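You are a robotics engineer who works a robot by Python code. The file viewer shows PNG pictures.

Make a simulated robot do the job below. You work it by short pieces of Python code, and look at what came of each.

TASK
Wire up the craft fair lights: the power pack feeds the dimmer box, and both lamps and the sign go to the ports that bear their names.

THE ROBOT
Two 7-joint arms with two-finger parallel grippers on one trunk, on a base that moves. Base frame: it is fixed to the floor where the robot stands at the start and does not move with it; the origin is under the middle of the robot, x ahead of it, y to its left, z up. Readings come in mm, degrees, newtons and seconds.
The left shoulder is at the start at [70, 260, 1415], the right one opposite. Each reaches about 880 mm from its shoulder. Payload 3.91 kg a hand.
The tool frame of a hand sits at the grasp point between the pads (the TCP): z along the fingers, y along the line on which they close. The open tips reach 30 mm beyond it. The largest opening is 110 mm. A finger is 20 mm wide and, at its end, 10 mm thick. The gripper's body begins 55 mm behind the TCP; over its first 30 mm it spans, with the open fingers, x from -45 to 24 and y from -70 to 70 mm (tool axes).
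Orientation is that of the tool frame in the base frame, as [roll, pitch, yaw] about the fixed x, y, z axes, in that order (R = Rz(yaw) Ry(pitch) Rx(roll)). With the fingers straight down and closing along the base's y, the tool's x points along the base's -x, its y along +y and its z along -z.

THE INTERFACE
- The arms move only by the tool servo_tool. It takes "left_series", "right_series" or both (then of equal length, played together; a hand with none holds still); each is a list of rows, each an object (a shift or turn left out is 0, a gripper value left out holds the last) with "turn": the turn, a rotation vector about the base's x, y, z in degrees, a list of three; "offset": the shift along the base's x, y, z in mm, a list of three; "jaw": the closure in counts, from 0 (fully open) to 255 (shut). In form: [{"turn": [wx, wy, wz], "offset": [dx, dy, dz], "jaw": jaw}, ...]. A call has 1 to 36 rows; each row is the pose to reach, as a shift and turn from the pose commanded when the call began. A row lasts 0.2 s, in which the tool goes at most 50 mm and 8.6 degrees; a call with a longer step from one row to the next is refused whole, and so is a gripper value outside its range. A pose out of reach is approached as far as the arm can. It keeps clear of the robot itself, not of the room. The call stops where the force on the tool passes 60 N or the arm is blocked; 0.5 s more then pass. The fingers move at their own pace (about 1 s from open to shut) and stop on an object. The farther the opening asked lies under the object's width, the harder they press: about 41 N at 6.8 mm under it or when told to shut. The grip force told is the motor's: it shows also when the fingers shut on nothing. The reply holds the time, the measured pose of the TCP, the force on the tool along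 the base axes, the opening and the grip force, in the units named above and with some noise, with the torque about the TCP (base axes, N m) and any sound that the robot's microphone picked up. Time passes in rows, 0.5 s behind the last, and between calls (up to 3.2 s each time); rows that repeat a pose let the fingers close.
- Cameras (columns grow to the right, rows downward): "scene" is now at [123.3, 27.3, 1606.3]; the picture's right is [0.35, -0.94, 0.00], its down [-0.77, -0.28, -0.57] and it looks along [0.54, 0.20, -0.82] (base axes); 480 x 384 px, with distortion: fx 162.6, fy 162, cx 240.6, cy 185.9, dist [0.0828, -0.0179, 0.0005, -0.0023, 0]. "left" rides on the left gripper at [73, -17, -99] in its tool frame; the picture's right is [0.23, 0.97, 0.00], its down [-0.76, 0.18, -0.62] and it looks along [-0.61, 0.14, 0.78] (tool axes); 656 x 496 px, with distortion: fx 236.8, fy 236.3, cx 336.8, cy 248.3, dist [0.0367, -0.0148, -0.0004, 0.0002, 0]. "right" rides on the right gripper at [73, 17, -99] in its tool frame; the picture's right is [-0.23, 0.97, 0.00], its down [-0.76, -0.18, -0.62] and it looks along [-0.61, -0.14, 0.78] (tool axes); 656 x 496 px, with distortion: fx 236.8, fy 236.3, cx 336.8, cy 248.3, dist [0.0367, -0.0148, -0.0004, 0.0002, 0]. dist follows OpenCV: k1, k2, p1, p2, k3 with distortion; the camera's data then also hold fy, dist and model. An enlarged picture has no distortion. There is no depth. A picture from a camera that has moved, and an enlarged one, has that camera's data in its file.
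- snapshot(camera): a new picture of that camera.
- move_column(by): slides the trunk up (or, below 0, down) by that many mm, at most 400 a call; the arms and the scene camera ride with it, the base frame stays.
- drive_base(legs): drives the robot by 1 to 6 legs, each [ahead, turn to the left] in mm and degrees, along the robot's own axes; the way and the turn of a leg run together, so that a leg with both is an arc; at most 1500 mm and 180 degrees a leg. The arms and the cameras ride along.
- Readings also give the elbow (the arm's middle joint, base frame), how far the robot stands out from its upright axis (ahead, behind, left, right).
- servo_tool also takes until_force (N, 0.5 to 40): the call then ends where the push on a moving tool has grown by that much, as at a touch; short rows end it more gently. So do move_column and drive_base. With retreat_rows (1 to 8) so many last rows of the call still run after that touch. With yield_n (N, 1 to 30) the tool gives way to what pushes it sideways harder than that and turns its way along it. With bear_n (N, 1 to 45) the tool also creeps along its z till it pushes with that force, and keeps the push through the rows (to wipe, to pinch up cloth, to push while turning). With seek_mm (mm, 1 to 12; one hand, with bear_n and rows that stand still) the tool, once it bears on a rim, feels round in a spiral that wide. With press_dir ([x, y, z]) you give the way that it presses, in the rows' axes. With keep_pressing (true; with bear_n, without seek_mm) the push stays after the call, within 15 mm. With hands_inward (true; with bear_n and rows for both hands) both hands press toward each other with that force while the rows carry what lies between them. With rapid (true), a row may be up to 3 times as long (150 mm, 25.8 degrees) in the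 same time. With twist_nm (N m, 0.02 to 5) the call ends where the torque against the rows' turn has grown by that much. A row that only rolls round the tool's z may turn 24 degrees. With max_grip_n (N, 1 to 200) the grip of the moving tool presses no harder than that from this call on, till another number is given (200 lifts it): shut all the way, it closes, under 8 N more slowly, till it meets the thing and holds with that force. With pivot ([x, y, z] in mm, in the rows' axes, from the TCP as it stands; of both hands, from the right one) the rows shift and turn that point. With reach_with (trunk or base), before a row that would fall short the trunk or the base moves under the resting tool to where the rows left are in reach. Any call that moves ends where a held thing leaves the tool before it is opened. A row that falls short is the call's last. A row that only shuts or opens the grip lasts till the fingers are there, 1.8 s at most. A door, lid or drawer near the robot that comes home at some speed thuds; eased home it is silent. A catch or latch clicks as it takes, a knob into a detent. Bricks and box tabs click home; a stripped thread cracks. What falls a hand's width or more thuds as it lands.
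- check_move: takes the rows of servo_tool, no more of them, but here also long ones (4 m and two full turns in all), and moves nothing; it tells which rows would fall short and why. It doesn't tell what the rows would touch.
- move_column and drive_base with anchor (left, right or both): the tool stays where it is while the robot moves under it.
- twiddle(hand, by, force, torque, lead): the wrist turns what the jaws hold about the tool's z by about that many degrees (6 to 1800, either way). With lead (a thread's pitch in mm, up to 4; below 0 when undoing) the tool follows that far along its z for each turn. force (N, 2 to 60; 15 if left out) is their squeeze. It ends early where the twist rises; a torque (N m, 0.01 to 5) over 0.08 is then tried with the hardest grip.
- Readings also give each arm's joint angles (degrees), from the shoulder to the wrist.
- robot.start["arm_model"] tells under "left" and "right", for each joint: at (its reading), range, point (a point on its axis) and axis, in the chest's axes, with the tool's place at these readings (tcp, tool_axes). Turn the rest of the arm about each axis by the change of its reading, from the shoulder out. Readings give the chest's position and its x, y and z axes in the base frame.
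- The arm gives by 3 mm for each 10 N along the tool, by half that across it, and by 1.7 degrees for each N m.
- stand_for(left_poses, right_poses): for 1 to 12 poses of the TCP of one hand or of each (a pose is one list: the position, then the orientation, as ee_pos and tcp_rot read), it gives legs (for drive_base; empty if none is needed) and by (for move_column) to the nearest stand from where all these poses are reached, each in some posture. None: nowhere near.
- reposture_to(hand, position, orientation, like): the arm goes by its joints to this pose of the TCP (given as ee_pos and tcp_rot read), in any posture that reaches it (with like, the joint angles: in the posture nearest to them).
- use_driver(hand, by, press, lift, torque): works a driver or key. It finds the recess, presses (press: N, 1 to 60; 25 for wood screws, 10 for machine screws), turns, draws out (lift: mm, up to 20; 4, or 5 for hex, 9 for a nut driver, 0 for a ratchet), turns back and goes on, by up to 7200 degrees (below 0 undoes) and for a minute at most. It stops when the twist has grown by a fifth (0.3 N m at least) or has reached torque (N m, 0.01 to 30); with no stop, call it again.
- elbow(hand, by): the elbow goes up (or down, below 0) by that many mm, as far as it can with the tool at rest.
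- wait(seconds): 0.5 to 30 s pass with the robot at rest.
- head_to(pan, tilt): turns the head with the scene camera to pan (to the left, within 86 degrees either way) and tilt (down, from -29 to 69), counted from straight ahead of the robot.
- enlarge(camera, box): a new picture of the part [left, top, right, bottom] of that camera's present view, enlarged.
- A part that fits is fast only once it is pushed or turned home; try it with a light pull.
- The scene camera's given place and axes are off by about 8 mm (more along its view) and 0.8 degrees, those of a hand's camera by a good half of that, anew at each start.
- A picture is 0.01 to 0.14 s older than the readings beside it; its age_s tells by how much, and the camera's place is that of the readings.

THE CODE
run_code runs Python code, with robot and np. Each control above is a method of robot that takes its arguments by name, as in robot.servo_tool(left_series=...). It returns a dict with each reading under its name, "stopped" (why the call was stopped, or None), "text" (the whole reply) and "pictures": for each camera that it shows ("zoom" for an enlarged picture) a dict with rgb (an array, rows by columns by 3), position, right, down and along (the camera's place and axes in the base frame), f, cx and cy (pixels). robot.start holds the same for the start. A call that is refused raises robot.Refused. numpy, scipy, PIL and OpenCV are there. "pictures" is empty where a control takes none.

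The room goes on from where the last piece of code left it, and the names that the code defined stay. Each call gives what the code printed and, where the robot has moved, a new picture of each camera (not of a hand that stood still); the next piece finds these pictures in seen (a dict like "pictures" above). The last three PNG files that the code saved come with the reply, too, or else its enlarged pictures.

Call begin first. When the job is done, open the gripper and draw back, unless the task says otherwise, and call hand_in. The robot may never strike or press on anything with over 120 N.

Request:
begin()

```text
The code runs in /workdir/runs/start0.
time: 0.0
left_ee_pos: [434.7, 445.2, 1007.3]
left_tcp_rot: [-180.0, -0.1, 179.9]
left_force: [0.9, 0.3, -0.1]
left_ft_torque: [0.04, 0.01, 0.02]
left_opening: 110.0
left_finger_force: 0.1
left_joint angles: [55.0, 61.2, -68.0, 100.3, -83.6, -17.4, 124.9]
left_elbow: [248.4, 576.7, 1306.9]
right_ee_pos: [386.2, 14.8, 969.0]
right_tcp_rot: [-180.0, -0.1, -179.9]
right_force: [0.5, -0.5, -0.4]
right_ft_torque: [-0.01, 0.02, 0.02]
right_opening: 110.0
right_finger_force: 0.1
right_joint angles: [13.5, -7.1, -45.7, 100.2, 11.2, -115.1, 35.8]
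right_elbow: [179.2, -190.0, 1059.1]
trunk travel left (down, up): [-925.0, 15.0]
robot x, y, heading: [1.8, 2.1, -0.1]
stands out: [508.0, 284.0, 655.0, 323.0]
chest position: [0.2, 0.9, 1415.6]
chest axes: [[1.0, 0.0, -0.0001], [0.0, 1.0, -0.0002], [0.0001, 0.0002, 1.0]]
head pan, tilt: [20.2, 55.2]
at 0 s; pictures: scene, right, left
```

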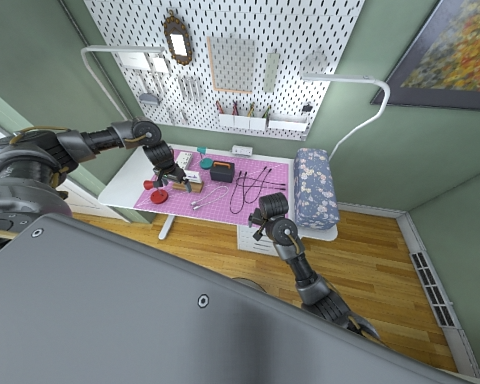

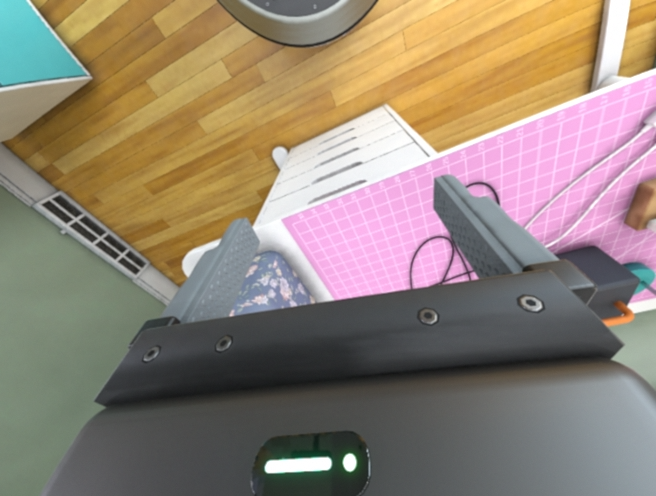

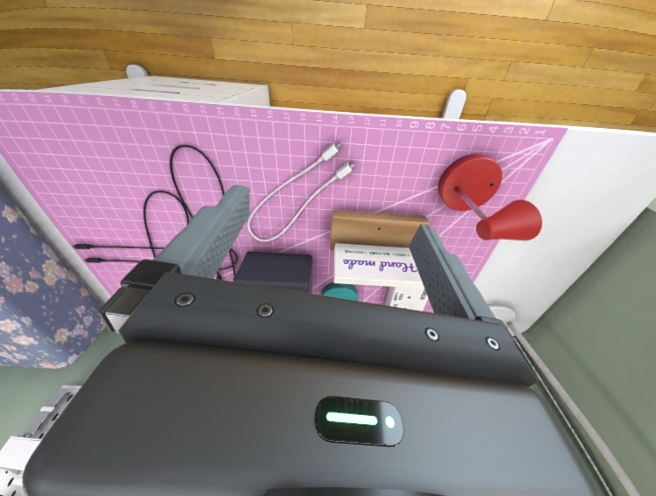

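```python
import cv2, json
from PIL import Image
print(robot.start.keys())
print(robot.start['arm_model'])
for k,v in robot.start['pictures'].items():
    print(k,{a:b for a,b in v.items() if a!='rgb'})
r=robot.enlarge(camera='scene',box=[130,130,230,220])
Image.fromarray(r['pictures']['zoom']['rgb']).save('a.png')
print({a:b for a,b in r['pictures']['zoom'].items() if a!='rgb'}, r['pictures']['zoom']['rgb'].shape)
r=robot.enlarge(camera='scene',box=[200,135,300,225])
Image.fromarray(r['pictures']['zoom']['rgb']).save('b.png')
r=robot.enlarge(camera='left',box=[230,110,560,330])
Image.fromarray(r['pictures']['zoom']['rgb']).save('c.png')
print(r['text'])
```

```text
dict_keys(['stopped', 'text', 'time', 'left_ee_pos', 'left_tcp_rot', 'left_force', 'left_ft_torque', 'left_opening', 'left_finger_force', 'left_joint angles', 'left_elbow', 'right_ee_pos', 'right_tcp_rot', 'right_force', 'right_ft_torque', 'right_opening', 'right_finger_force', 'right_joint angles', 'right_elbow', 'trunk travel left (down, up)', 'robot x, y, heading', 'stands out', 'chest position', 'chest axes', 'head pan, tilt', 'pictures', 'arm_model'])
{'left': {'at': [55.05, 61.23, -67.96, 100.33, -83.65, -17.37, 124.94], 'range': [[-66.0, 170.0], [-23.0, 147.0], [-147.0, 147.0], [2.0, 144.0], [-84.0, 84.0], [-115.0, 115.0], [-172.0, 172.0]], 'point': [[69.8, 187.4, 0.1], [69.8, 259.8, 0.1], [114.6, 359.3, -31.1], [246.4, 577.7, -109.0], [448.1, 463.6, -142.9], [434.8, 444.6, -216.9], [434.7, 444.6, -271.9]], 'axis': [[0.0, -1.0, -0.0002], [0.5728, -0.0002, 0.8197], [-0.3946, -0.8766, 0.2755], [-0.2614, -0.1804, -0.9482], [-0.5461, -0.7824, 0.2994], [-0.8199, 0.5725, 0.0004], [0.0008, 0.0004, 1.0]], 'slides': [False, False, False, False, False, False, False], 'tcp': [434.6, 444.5, -406.9], 'tool_axes':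 [[-1.0, -0.0004, 0.0008], [-0.0004, 1.0, -0.0004], [-0.0008, -0.0004, -1.0]]}, 'right': {'at': [13.47, -7.15, -45.67, 100.23, 11.15, -115.13, 35.8], 'range': [[-66.0, 170.0], [-23.0, 147.0], [-147.0, 147.0], [2.0, 144.0], [-84.0, 84.0], [-115.0, 115.0], [-172.0, 172.0]], 'point': [[69.8, -188.1, 0.0], [69.8, -260.5, 0.0], [96.1, -246.3, -109.5], [177.8, -191.3, -357.4], [329.4, -26.7, -288.6], [386.3, 14.4, -255.7], [386.3, 14.4, -310.7]], 'axis': [[0.0, -1.0, -0.0002], [-0.9725, 0.0001, -0.2331], [0.2313, 0.1246, -0.9649], [0.7159, -0.6934, 0.082], [0.3446, 0.2487, -0.9052], [0.585, -0.8111, -0.0002], [0.0002, 0.0004, -1.0]], 'slides': [False, False, False, False, False, False, False], 'tcp': [386.3, 14.4, -445.7], 'tool_axes': [[-1.0, 0.0, -0.0002], [0.0, 1.0, 0.0004], [0.0002, 0.0004, -1.0]]}}
scene {'position': array([ 123.3,   27.3, 1606.3]), 'right': array([ 3.451e-01, -9.386e-01,  2.000e-04]), 'down': array([-0.7711, -0.2836, -0.5701]), 'along': array([ 0.5351,  0.1966, -0.8216]), 'f': 162.6, 'cx': 240.6, 'cy': 185.9, 'fy': 162.0, 'dist': array([ 0.0828, -0.0179,  0.0005, -0.0023,  0.    ]), 'model': 'radial', 'age_s': 0.049}
right {'position': array([ 313.9,   31. , 1067.1]), 'right': array([ 2.271e-01,  9.738e-01, -5.000e-04]), 'down': array([ 0.7615, -0.1772,  0.6234]), 'along': array([ 0.607 , -0.142 , -0.7819]), 'f': 236.8, 'cx': 336.8, 'cy': 248.3, 'fy': 236.3, 'dist': array([ 0.0367, -0.0148, -0.0004,  0.0002,  0.    ]), 'model': 'radial', 'age_s': 0.032}
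left {'position': array([ 361.4,  428.2, 1107.3]), 'right': array([-2.268e-01,  9.740e-01, -8.000e-04]), 'down': array([0.7626, 0.178 , 0.6219]), 'along': array([ 0.6058,  0.1405, -0.7831]), 'f': 236.8, 'cx': 336.8, 'cy': 248.3, 'fy': 236.3, 'dist': array([ 0.0367, -0.0148, -0.0004,  0.0002,  0.    ]), 'model': 'radial', 'age_s': 0.035}
{'position': array([ 123.3,   27.3, 1606.3]), 'right': array([ 3.451e-01, -9.386e-01,  2.000e-04]), 'down': array([-0.7711, -0.2836, -0.5701]), 'along': array([ 0.5351,  0.1966, -0.8216]), 'f': 696.1, 'cx': 490.5, 'cy': 237.9, 'age_s': 0.049} (384, 480, 3)
2.02 times; it has an f, cx and cy of its own
at 0 s; pictures: a.png, b.png, c.png
```

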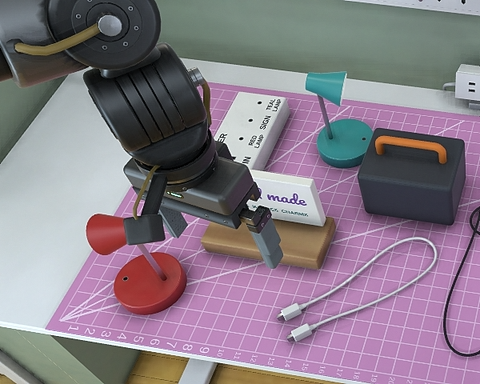

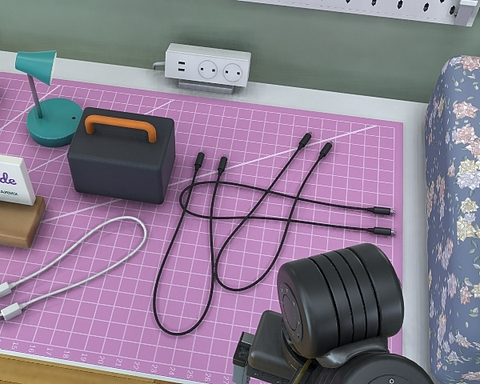

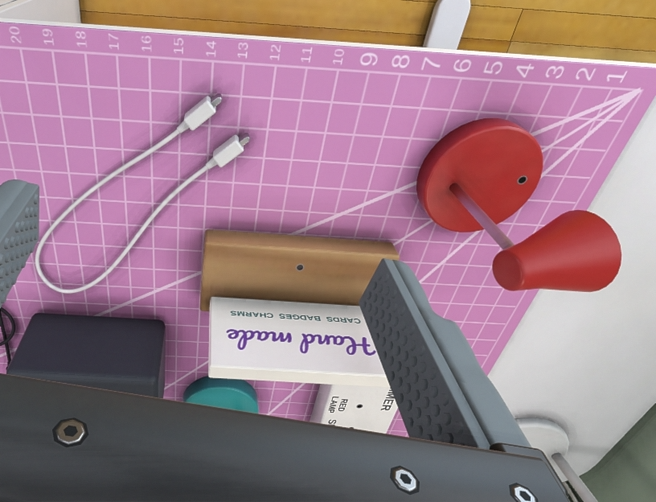

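```python
def zoom(cam,box,name=None,scale=2):
    r=robot.enlarge(camera=cam,box=[int(b) for b in box])
    p=r['pictures']['zoom']
    if name:
        im=Image.fromarray(p['rgb'])
        im=im.resize((im.width*scale,im.height*scale),Image.LANCZOS)
        im.save(name)
    return p
z1=zoom('scene',[165,135,245,199],'a.png')
z2=zoom('scene',[220,155,300,219],'b.png')
z3=zoom('scene',[135,165,215,229],'c.png')
```

```text
at 0 s; pictures: a.png, b.png, c.png
```

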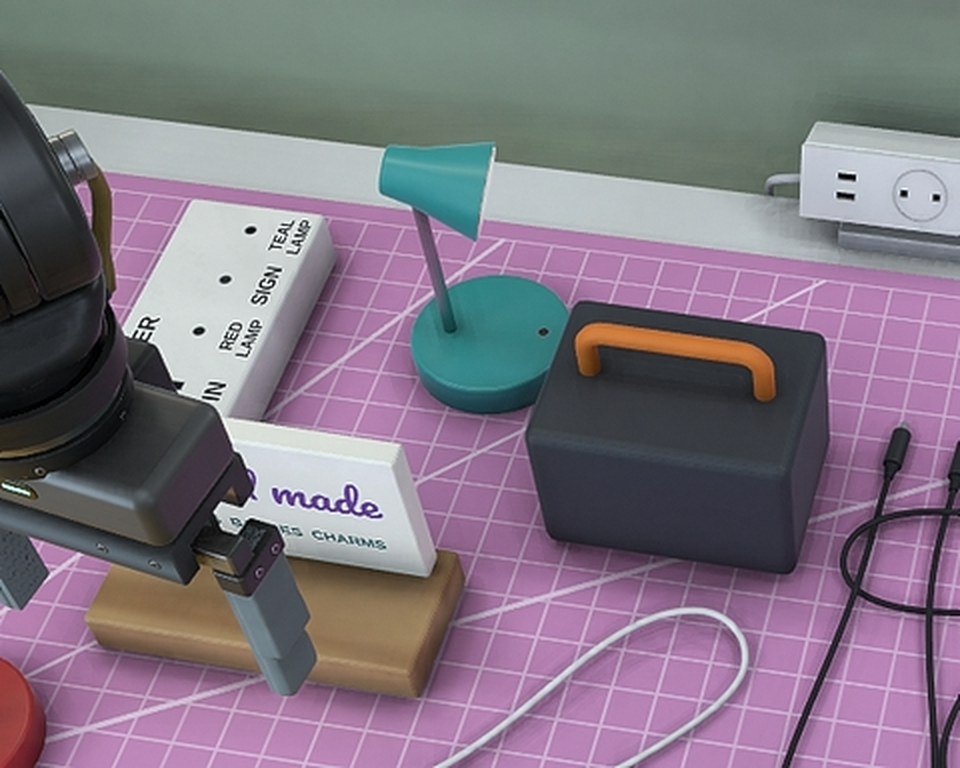

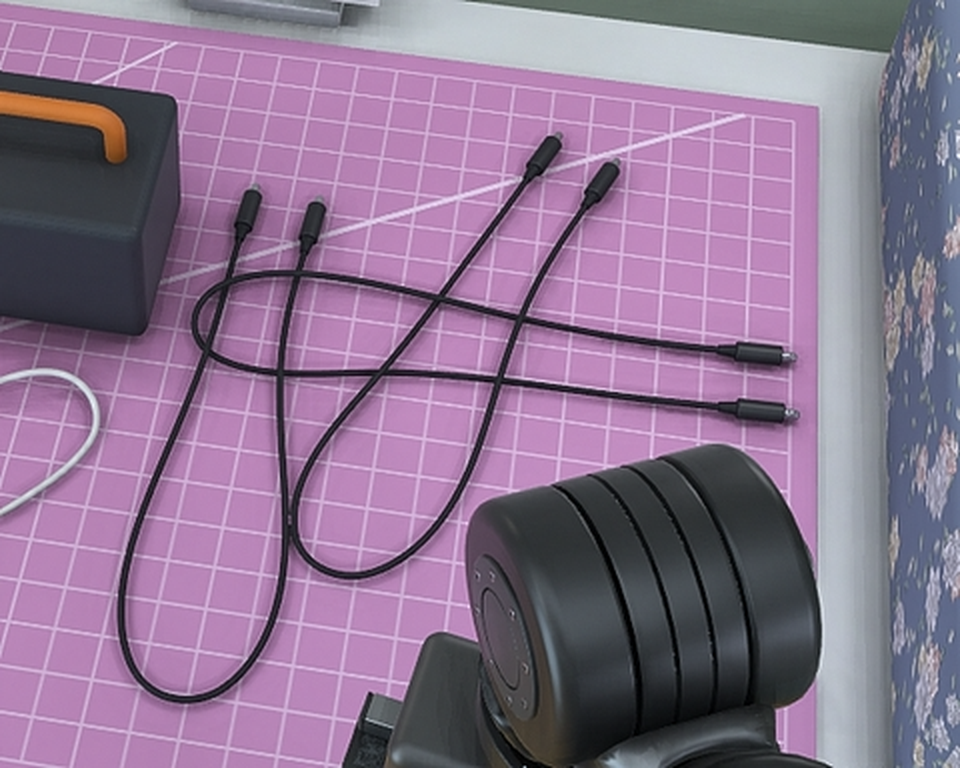

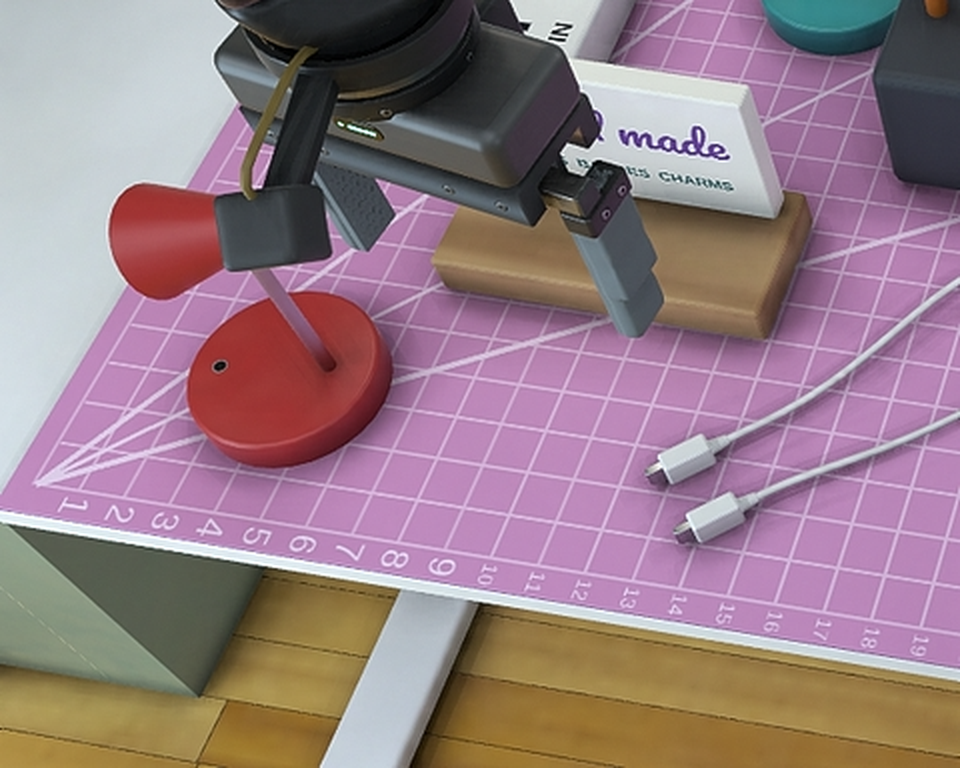

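```python
from scipy.spatial.transform import Rotation as Rot
np.set_printoptions(precision=2,suppress=True,linewidth=160)
def ray(p,u,v,s=1):
    # u,v pixel in picture scaled by s
    if s!=1:
        u=(u+0.5)/s-0.5; v=(v+0.5)/s-0.5
    fy=p.get('fy',p['f'])
    if 'dist' in p:
        K=np.array([[p['f'],0,p['cx']],[0,fy,p['cy']],[0,0,1.]])
        xy=cv2.undistortPoints(np.array([[[u,v]]],float),K,np.array(p['dist']))[0,0]
    else:
        xy=np.array([(u-p['cx'])/p['f'],(v-p['cy'])/fy])
    d=xy[0]*np.array(p['right'])+xy[1]*np.array(p['down'])+np.array(p['along'])
    return np.array(p['position'],float),d/np.linalg.norm(d)
def onz(p,u,v,z,s=1):
    o,d=ray(p,u,v,s); return o+d*(z-o[2])/d[2]
def tri(*rays):
    A=np.zeros((3,3));b=np.zeros(3)
    for o,d in rays:
        M=np.eye(3)-np.outer(d,d);A+=M;b+=M@o
    x=np.linalg.solve(A,b)
    return x,np.array([np.linalg.norm((np.eye(3)-np.outer(d,d))@(x-o)) for o,d in rays])
def proj(p,X,s=1):
    X=np.array(X,float)-p['position']
    c=np.array([X@p['right'],X@p['down'],X@p['along']])
    x,y=c[0]/c[2],c[1]/c[2]
    if 'dist' in p:
        k1,k2,p1,p2,k3=p['dist'];r2=x*x+y*y
        f=1+k1*r2+k2*r2*r2
        x,y=x*f+2*p1*x*y+p2*(r2+2*x*x),y*f+p1*(r2+2*y*y)+2*p2*x*y
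    u,v=p['f']*x+p['cx'],p.get('fy',p['f'])*y+p['cy']
    return np.array([(u+.5)*s-.5,(v+.5)*s-.5])
zl=zoom('left',[230,110,560,330])
print('red port',tri(ray(zl,522,180),ray(z3,219,366,2)))
print('white1',tri(ray(zl,200,112),ray(z3,714,518,2)))
print('white2',tri(ray(zl,229,151),ray(z3,686,458,2)))
print('mat corner',tri(ray(zl,640,90),ray(z3,37,485,2)))
print('red lamp port dimmer',tri(ray(zl,360,406),ray(z1,199,331,2)))
```

```text
red port (array([535.75, 920.67, 465.12]), array([4.08, 4.08]))
white1 (array([472.29, 445.3 , 697.04]), array([8.61, 8.61]))
white2 (array([497.02, 475.47, 700.7 ]), array([8.62, 8.62]))
mat corner (array([390.76, 891.97, 572.56]), array([0.97, 0.97]))
red lamp port dimmer (array([696.51, 657.35, 792.2 ]), array([0.62, 0.62]))
at 0 s; pictures: 008_zoom.png
```

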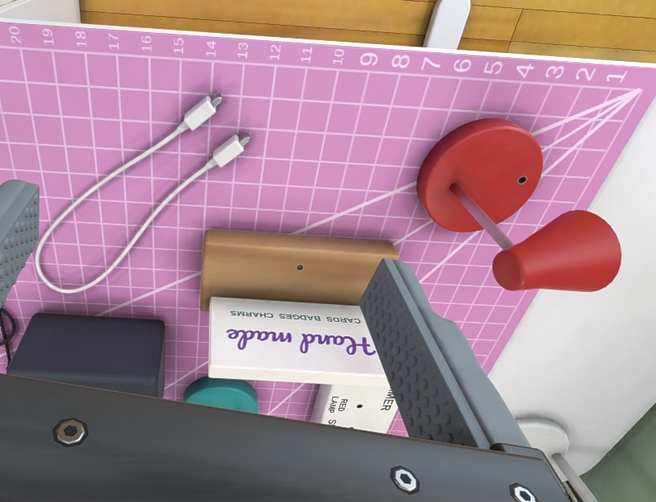

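```python
S={'last':robot.start}
def Rm(rpy): return Rot.from_euler('xyz',rpy,degrees=True).as_matrix()
def rpy(R): return Rot.from_matrix(R).as_euler('xyz',degrees=True)
def pose(h,r=None):
    r=r or S['last']
    return np.array(r[h+'_ee_pos'],float),Rm(r[h+'_tcp_rot'])
def brief(r,h=None):
    for hh in ([h] if h else ['left','right']):
        print(hh,'pos',r[hh+'_ee_pos'],'rot',r[hh+'_tcp_rot'],'F',r[hh+'_force'],'T',r[hh+'_ft_torque'],'open',r[hh+'_opening'],'gf',r[hh+'_finger_force'])
        print('    j',r[hh+'_joint angles'],'elb',r[hh+'_elbow'])
    if r.get('stopped'): print('STOPPED',r['stopped'])
    ex=[l for l in r['text'].split('\n') if not (l.startswith('left_') or l.startswith('right_') or l.startswith('time') or l.startswith('trunk travel') or l.startswith('robot x') or l.startswith('stands out') or l.startswith('chest') or l.startswith('head pan'))]
    if ex: print('   ',ex)
def rows_to(h,p=None,R=None,step=40,astep=7,jaw=None,hold=0,frm=None):
    p0,R0=frm if frm else pose(h)
    dp=np.zeros(3) if p is None else np.array(p,float)-p0
    w=np.zeros(3) if R is None else Rot.from_matrix(R@R0.T).as_rotvec(degrees=True)
    n=int(max(1,np.ceil(np.linalg.norm(dp)/step),np.ceil(np.linalg.norm(w)/astep)))
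    rows=[]
    for i in range(1,n+1):
        row={'offset':(dp*i/n).tolist(),'turn':(w*i/n).tolist()}
        if jaw is not None: row['jaw']=jaw
        rows.append(row)
    rows+= [rows[-1]]*hold
    return rows
def servo(h,rows,quiet=False,**kw):
    r=robot.servo_tool(**{h+'_series':rows},**kw);S['last']=r
    if not quiet: brief(r,h)
    return r
def goto(h,p=None,R=None,step=40,astep=7,jaw=None,hold=0,quiet=False,**kw):
    rows=rows_to(h,p,R,step,astep,jaw,hold)
    assert len(rows)<=36,len(rows)
    return servo(h,rows,quiet,**kw)
def chk(h,p=None,R=None):
    r=robot.check_move(**{h+'_series':rows_to(h,p,R,60,12)});print(r['text']);return r
def rel(h,d,**kw):
    p,R=pose(h); return goto(h,p+np.array(d,float),None,**kw)
left0=robot.start['pictures']['left']
chk('left',[400,250,1030])
r=goto('left',[400,250,1030])
```

```text
every row is in reach
left pos [399.9, 249.6, 1030.0] rot [-180.0, -0.1, 179.9] F [-0.1, 0.6, -0.1] T [0.01, 0.0, -0.02] open 110.0 gf 0.2
    j [81.1, 38.5, -106.1, 121.8, -75.0, -17.1, 172.0] elb [380.0, 473.0, 1360.2]
    ["left joints allow a turn about the tool's z of: [340.0, 0.0]"]
at 2 s; pictures: scene, left
```

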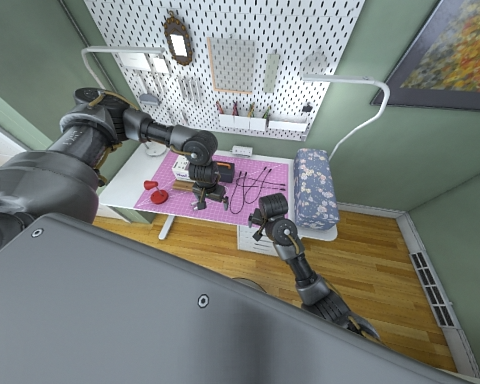

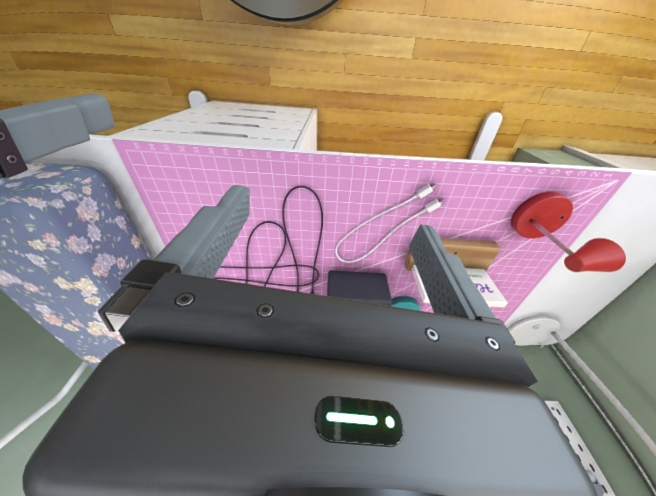

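```python
zl2=zoom('left',[400,140,650,320],'a.png',1)
z4=zoom('scene',[135,135,215,199],'b.png')
```

```text
at 2 s; pictures: a.png, b.png
```

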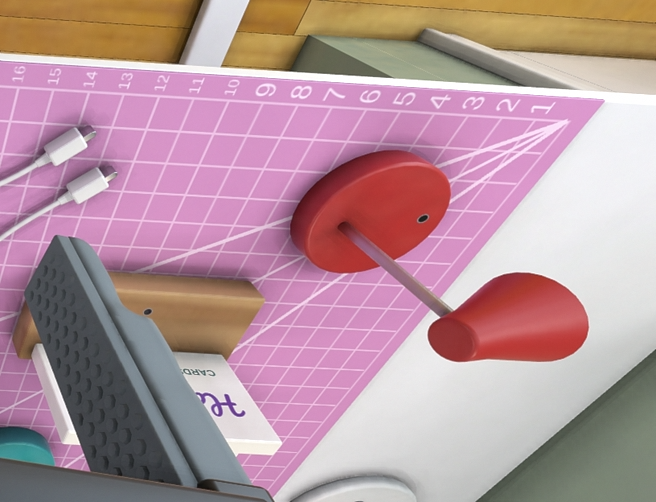

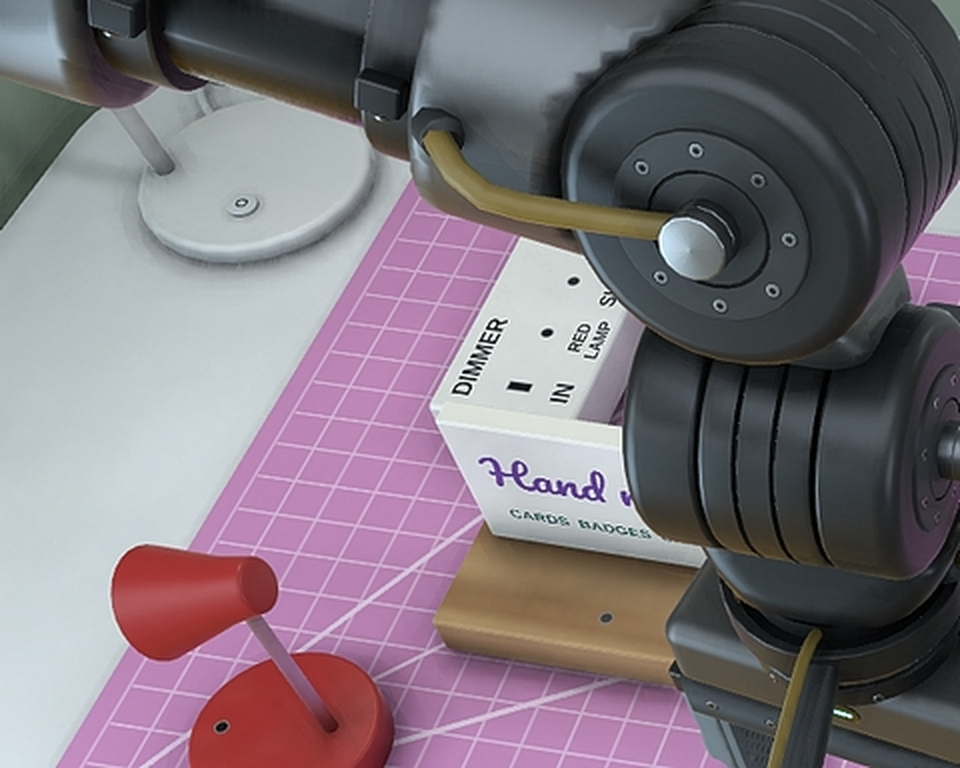

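```python
print('red port',tri(ray(zl,522,180),ray(zl2,423,218)))
print('white1',tri(ray(zl,200,112),ray(zl2,65,146)))
print('white2',tri(ray(zl,229,151),ray(zl2,88,185)))
print('mat corner',tri(ray(zl,640,90),ray(zl2,567,121)))
print('sign port',tri(ray(zl,300,267),ray(zl2,148,312)))
for nm,a in [('red port',ray(z3,219,366,2)),('mat corner',ray(z3,37,485,2)),('sign',ray(z4,605,618,2))]:
    o,d=a
    print(nm,[o+d*(z-o[2])/d[2] for z in (720,740,760)])
```

```text
red port (array([470.63, 731.81, 707.35]), array([0.37, 0.37]))
white1 (array([483.2 , 443.77, 693.85]), array([1.12, 1.12]))
white2 (array([509.37, 475.57, 693.38]), array([0.63, 0.63]))
mat corner (array([385.11, 794.95, 685.44]), array([0.44, 0.44]))
sign port (array([598.35, 569.51, 714.91]), array([0.92, 0.92]))
red port [array([443.45, 725.03, 720.  ]), array([436.23, 709.29, 740.  ]), array([429.  , 693.54, 760.  ])]
mat corner [array([352.36, 767.57, 720.  ]), array([347.2 , 750.87, 740.  ]), array([342.03, 734.16, 760.  ])]
sign [array([574.92, 570.58, 720.  ]), array([564.75, 558.36, 740.  ]), array([554.59, 546.15, 760.  ])]
at 2 s; pictures: none, as the robot has not moved
```

```python
def save(p,name,scale=1):
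    im=Image.fromarray(p['rgb'])
    if scale!=1: im=im.resize((int(im.width*scale),int(im.height*scale)),Image.LANCZOS)
    im.save(name)
def snap(cam,name=None,scale=1):
    r=robot.snapshot(camera=cam);p=r['pictures'][cam]
    if name: save(p,name,scale)
    return p
sc0=snap('scene')
robot.head_to(pan=80,tilt=40);s1=snap('scene','a.png',2)
robot.head_to(pan=-70,tilt=40);s2=snap('scene','b.png',2)
r=robot.head_to(pan=20,tilt=30);s3=snap('scene','c.png',2);S['last']=r
```

```text
at 9 s; pictures: scene, a.png, b.png, c.png
```

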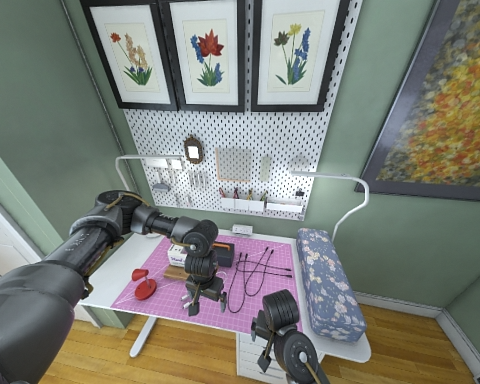

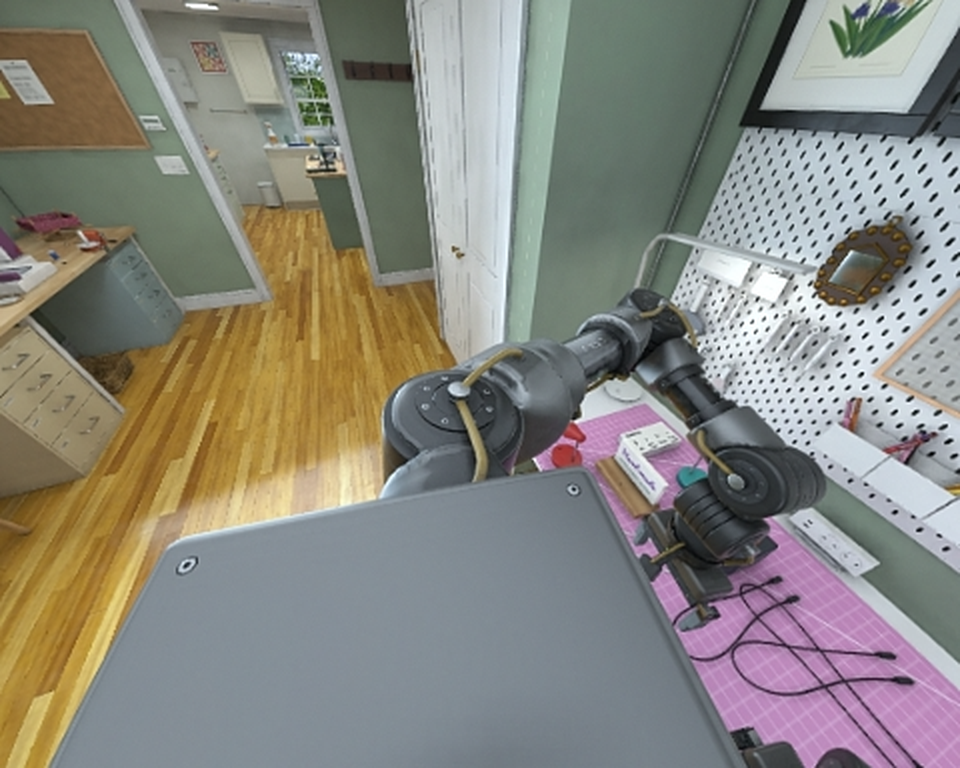

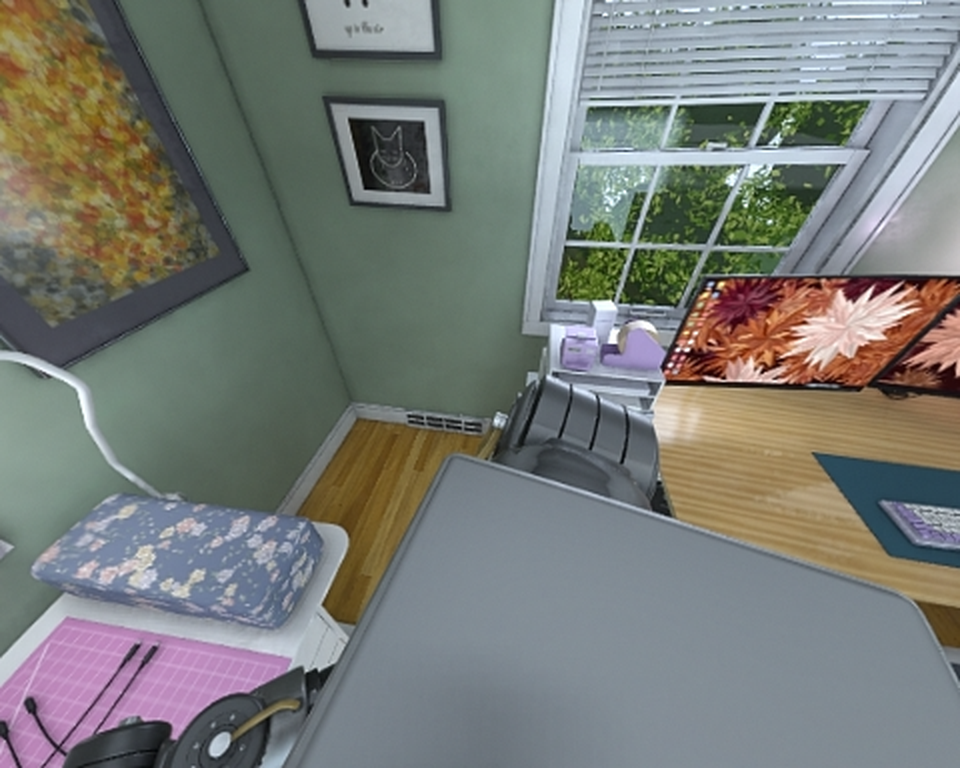

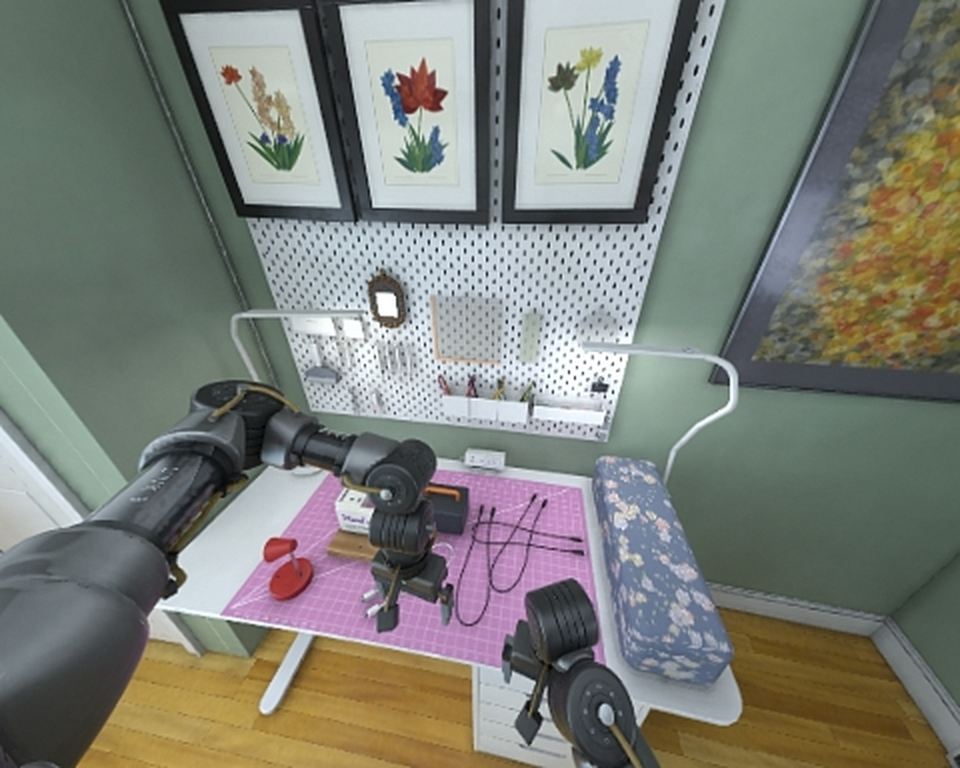

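```python
print('foot tip',onz(s3,265,712,10,2),'foot back',onz(s3,305,635,10,2))
print('drawer front left bottom',onz(s3,477,750,0,2),onz(s3,565,765,0,2))
print('wall corner left',onz(s3,200,655,0,2),onz(s3,252,652,0,2))
print('table corners',[onz(s3,u,v,685,2) for u,v in [(160,607),(735,722),(590,480),(340,465)]])
print('white lamp base',onz(s3,300,465,700,2))
for x in (800,850,900,950):
    out=[]
    for u,v in [(235,315),(365,313),(583,346),(715,357)]:
        o,d=ray(s3,u,v,2);out.append(o+d*(x-o[0])/d[0])
    print(out)
print('ports',[onz(z1,u,v,725,2) for u,v in [(250,230),(226,279),(199,331)]],onz(z4,519,386,725,2))
print('teal port',onz(z1,543,331,707,2),'teal stem',onz(z1,449,328,707,2))
print('pack bottom',[onz(z1,u,v,685,2) for u,v in [(545,540),(793,572),(829,440)]])
print('plugs',[onz(z2,u,v,691,2) for u,v in [(248,210),(312,222),(543,155),(602,181),(760,353),(762,411)]])
AM=robot.start['arm_model']
def fk(h,q,chest=None):
    m=AM[h];R=np.eye(3);t=np.zeros(3);pts=[]
    for i in range(7):
        a=np.array(m['axis'][i]);p=np.array(m['point'][i])
        pts.append(R@p+t)
        Ri=Rot.from_rotvec(a/np.linalg.norm(a)*np.radians(q[i]-m['at'][i])).as_matrix()
        t=R@(p-Ri@p)+t;R=R@Ri
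    tcp=R@np.array(m['tcp'])+t;Rt=R@np.array(m['tool_axes']).T
    if chest is not None:
        cp,cR=chest
        return cR@tcp+cp,cR@Rt,[cR@x+cp for x in pts]
    return tcp,Rt,pts
def chest(r=None):
    r=r or S['last'];return np.array(r['chest position']),np.array(r['chest axes']).T
print(fk('left',S['last']['left_joint angles'],chest()))
print(S['last']['text'])
```

```text
foot tip [326.61 900.01  10.  ] foot back [539.31 945.41  10.  ]
drawer front left bottom [488.94 173.55   0.  ] [ 557.4  -101.24    0.  ]
wall corner left [ 366.78 1285.09    0.  ] [ 435.2  1103.39   -0.  ]
table corners [array([311.03, 962.12, 685.  ]), array([ 564.12, -356.43,  685.  ]), array([1095.6 ,  -48.51,  685.  ]), array([841.21, 877.49, 685.  ])]
white lamp base [ 782.79 1006.38  700.  ]
[array([ 800.  , 1060.36, 1289.94]), array([ 800.  ,  591.65, 1359.13]), array([ 800.  ,   48.15, 1354.45]), array([ 800.  , -178.52, 1367.89])]
[array([ 850.  , 1138.54, 1262.62]), array([ 850.  ,  634.11, 1337.08]), array([ 850.  ,   49.2 , 1332.04]), array([ 850.  , -194.75, 1346.51])]
[array([ 900.  , 1216.71, 1235.3 ]), array([ 900.  ,  676.57, 1315.03]), array([ 900.  ,   50.25, 1309.64]), array([ 900.  , -210.97, 1325.13])]
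[array([ 950.  , 1294.89, 1207.98]), array([ 950.  ,  719.03, 1292.98]), array([ 950.  ,   51.3 , 1287.23]), array([ 950.  , -227.19, 1303.75])]
ports [array([830.54, 726.31, 725.  ]), array([787.94, 717.9 , 725.  ]), array([744.2 , 710.19, 725.  ])] [701.21 702.87 725.  ]
teal port [830.73 523.42 707.  ] teal stem [812.8  579.45 707.  ]
pack bottom [array([698.44, 460.89, 685.  ]), array([727.27, 315.21, 685.  ]), array([827.15, 331.81, 685.  ])]
plugs [array([830.68, 288.71, 691.  ]), array([835.24, 249.22, 691.  ]), array([935.02, 132.46, 691.  ]), array([927.15,  92.95, 691.  ]), array([832.69, -24.48, 691.  ]), array([793.43, -33.75, 691.  ])]
(array([ 400.15,  248.77, 1028.92]), array([[-1.,  0., -0.],
       [ 0.,  1.,  0.],
       [ 0.,  0., -1.]]), [array([  70.9 ,  187.5 , 1416.87]), array([  70.91,  259.9 , 1416.86]), array([ 158.65,  330.57, 1403.19]), array([ 380.44,  472.2 , 1359.73]), array([ 423.31,  251.84, 1293.  ]), array([ 400.59,  248.69, 1218.92]), array([ 400.44,  248.77, 1163.92])])
time: 8.8
left_ee_pos: [400.0, 249.1, 1030.2]
left_tcp_rot: [-180.0, -0.1, 179.9]
left_force: [-0.4, 0.7, 0.2]
left_ft_torque: [-0.02, -0.01, -0.01]
left_opening: 110.0
left_finger_force: 0.0
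left_joint angles: [81.1, 38.5, -106.1, 121.8, -75.0, -17.1, 172.0]
left_elbow: [378.0, 472.1, 1361.2]
right_ee_pos: [386.6, 15.3, 968.7]
right_tcp_rot: [-180.0, -0.1, -179.9]
right_force: [0.1, -0.5, -0.4]
right_ft_torque: [0.02, 0.01, -0.03]
right_opening: 110.0
right_finger_force: 0.1
right_joint angles: [13.4, -7.1, -45.7, 99.9, 11.2, -114.7, 35.7]
right_elbow: [176.4, -191.2, 1058.2]
trunk travel left (down, up): [-925.0, 15.0]
robot x, y, heading: [1.8, 2.1, -0.1]
stands out: [478.0, 284.0, 546.0, 323.0]
chest position: [1.1, 0.1, 1416.8]
chest axes: [[1.0, 0.0, -0.0002], [0.0, 1.0, -0.0001], [0.0002, 0.0001, 1.0]]
head pan, tilt: [20.1, 29.9]
at 9 s; pictures: none, as the robot has not moved
```

```python
r=robot.drive_base(legs=[[0,70],[290,0],[0,-59]]);S['last']=r;print(r['text'])
r=robot.head_to(pan=0,tilt=55);S['last']=r
s4=snap('scene','a.png',2)
```

```text
time: 16.7
left_ee_pos: [448.2, 587.8, 1028.8]
left_tcp_rot: [-179.9, -0.2, -170.1]
left_force: [0.5, 0.2, 0.4]
left_ft_torque: [0.0, -0.02, -0.04]
left_opening: 110.0
left_finger_force: 0.1
left_joint angles: [81.4, 38.6, -105.9, 122.2, -75.2, -16.9, 172.4]
left_elbow: [389.8, 804.5, 1360.4]
right_ee_pos: [477.5, 355.2, 969.3]
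right_tcp_rot: [-180.0, 0.0, -170.0]
right_force: [-0.7, -0.5, 0.0]
right_ft_torque: [-0.03, -0.03, 0.0]
right_opening: 110.0
right_finger_force: 0.0
right_joint angles: [13.4, -7.1, -45.7, 100.1, 11.2, -115.0, 35.8]
right_elbow: [304.7, 115.7, 1056.3]
trunk travel left (down, up): [-925.0, 15.0]
robot x, y, heading: [92.5, 272.1, 10.0]
stands out: [477.0, 284.0, 546.0, 323.0]
chest position: [99.9, 273.6, 1415.5]
chest axes: [[0.9849, 0.1733, 0.0], [-0.1733, 0.9849, -0.0007], [-0.0001, 0.0007, 1.0]]
head pan, tilt: [20.1, 29.9]
at 18 s; pictures: scene, right, left, a.png
```

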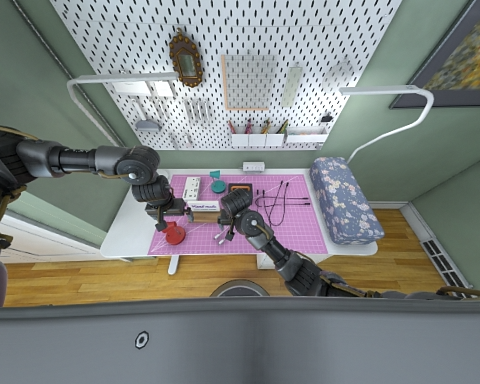

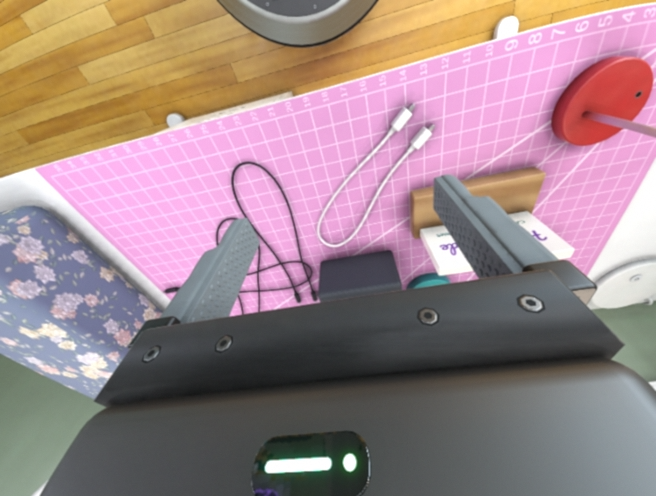

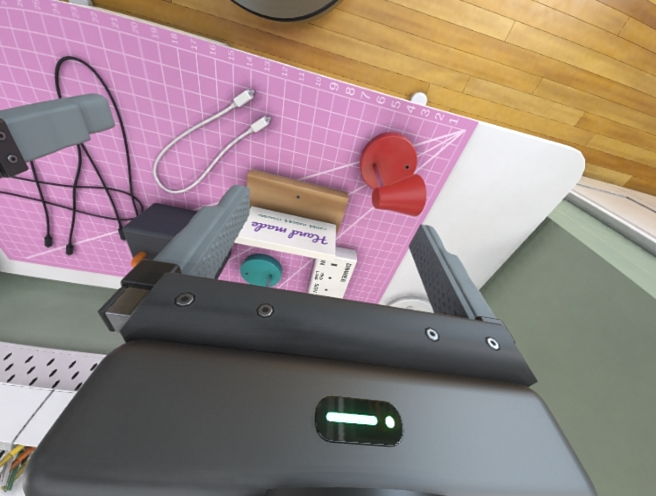

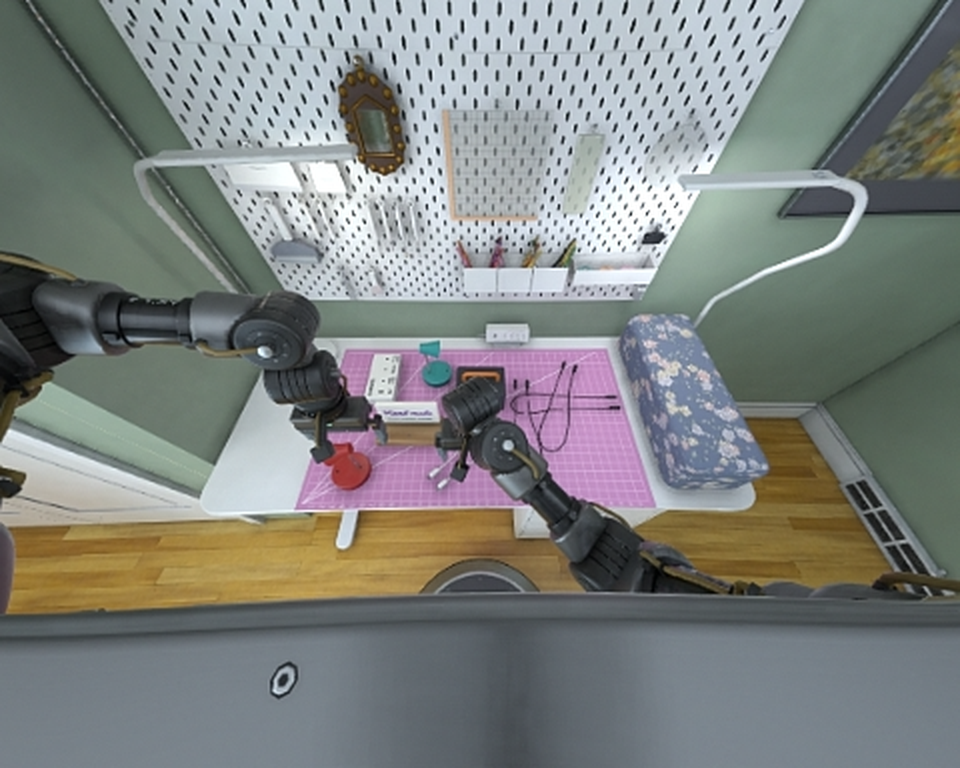

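```python
print('L bar tip',tri(ray(s3,365,313,2),ray(s4,355,152,2)))
print('L bar bend',tri(ray(s3,235,318,2),ray(s4,143,168,2)))
print('R bar tip',tri(ray(s3,583,346,2),ray(s4,681,182,2)))
print('R bar bend',tri(ray(s3,735,375,2),ray(s4,860,195,2)))
print('pegboard bottom left',tri(ray(s3,310,412,2),ray(s4,298,300,2)),'right',tri(ray(s3,608,441,2),ray(s4,643,301,2)))
print('mat corners',[onz(s4,u,v,685,2) for u,v in [(295,508),(655,507),(608,349),(345,350)]])
za=zoom('left',[100,170,260,290],'a.png',1.5 and 1)
zb=zoom('scene',[175,160,260,228],'b.png')
zc=zoom('scene',[240,165,320,229],'c.png')
```

```text
L bar tip (array([ 859.31,  641.97, 1333.17]), array([0.17, 0.17]))
L bar bend (array([ 734.44,  960.23, 1320.43]), array([3.35, 3.35]))
R bar tip (array([ 916.31,   50.59, 1302.46]), array([0.12, 0.12]))
R bar bend (array([ 980.71, -285.77, 1259.34]), array([6.5, 6.5]))
pegboard bottom left (array([852.96, 954.65, 922.52]), array([6.61, 6.61])) right (array([1114.97,  -78.99,  863.81]), array([3.92, 3.92]))
mat corners [array([352.31, 810.5 , 685.  ]), array([ 516.69, -114.69,  685.  ]), array([1044.63,  -22.31,  685.  ]), array([874.14, 907.49, 685.  ])]
at 18 s; pictures: a.png, b.png, c.png
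```

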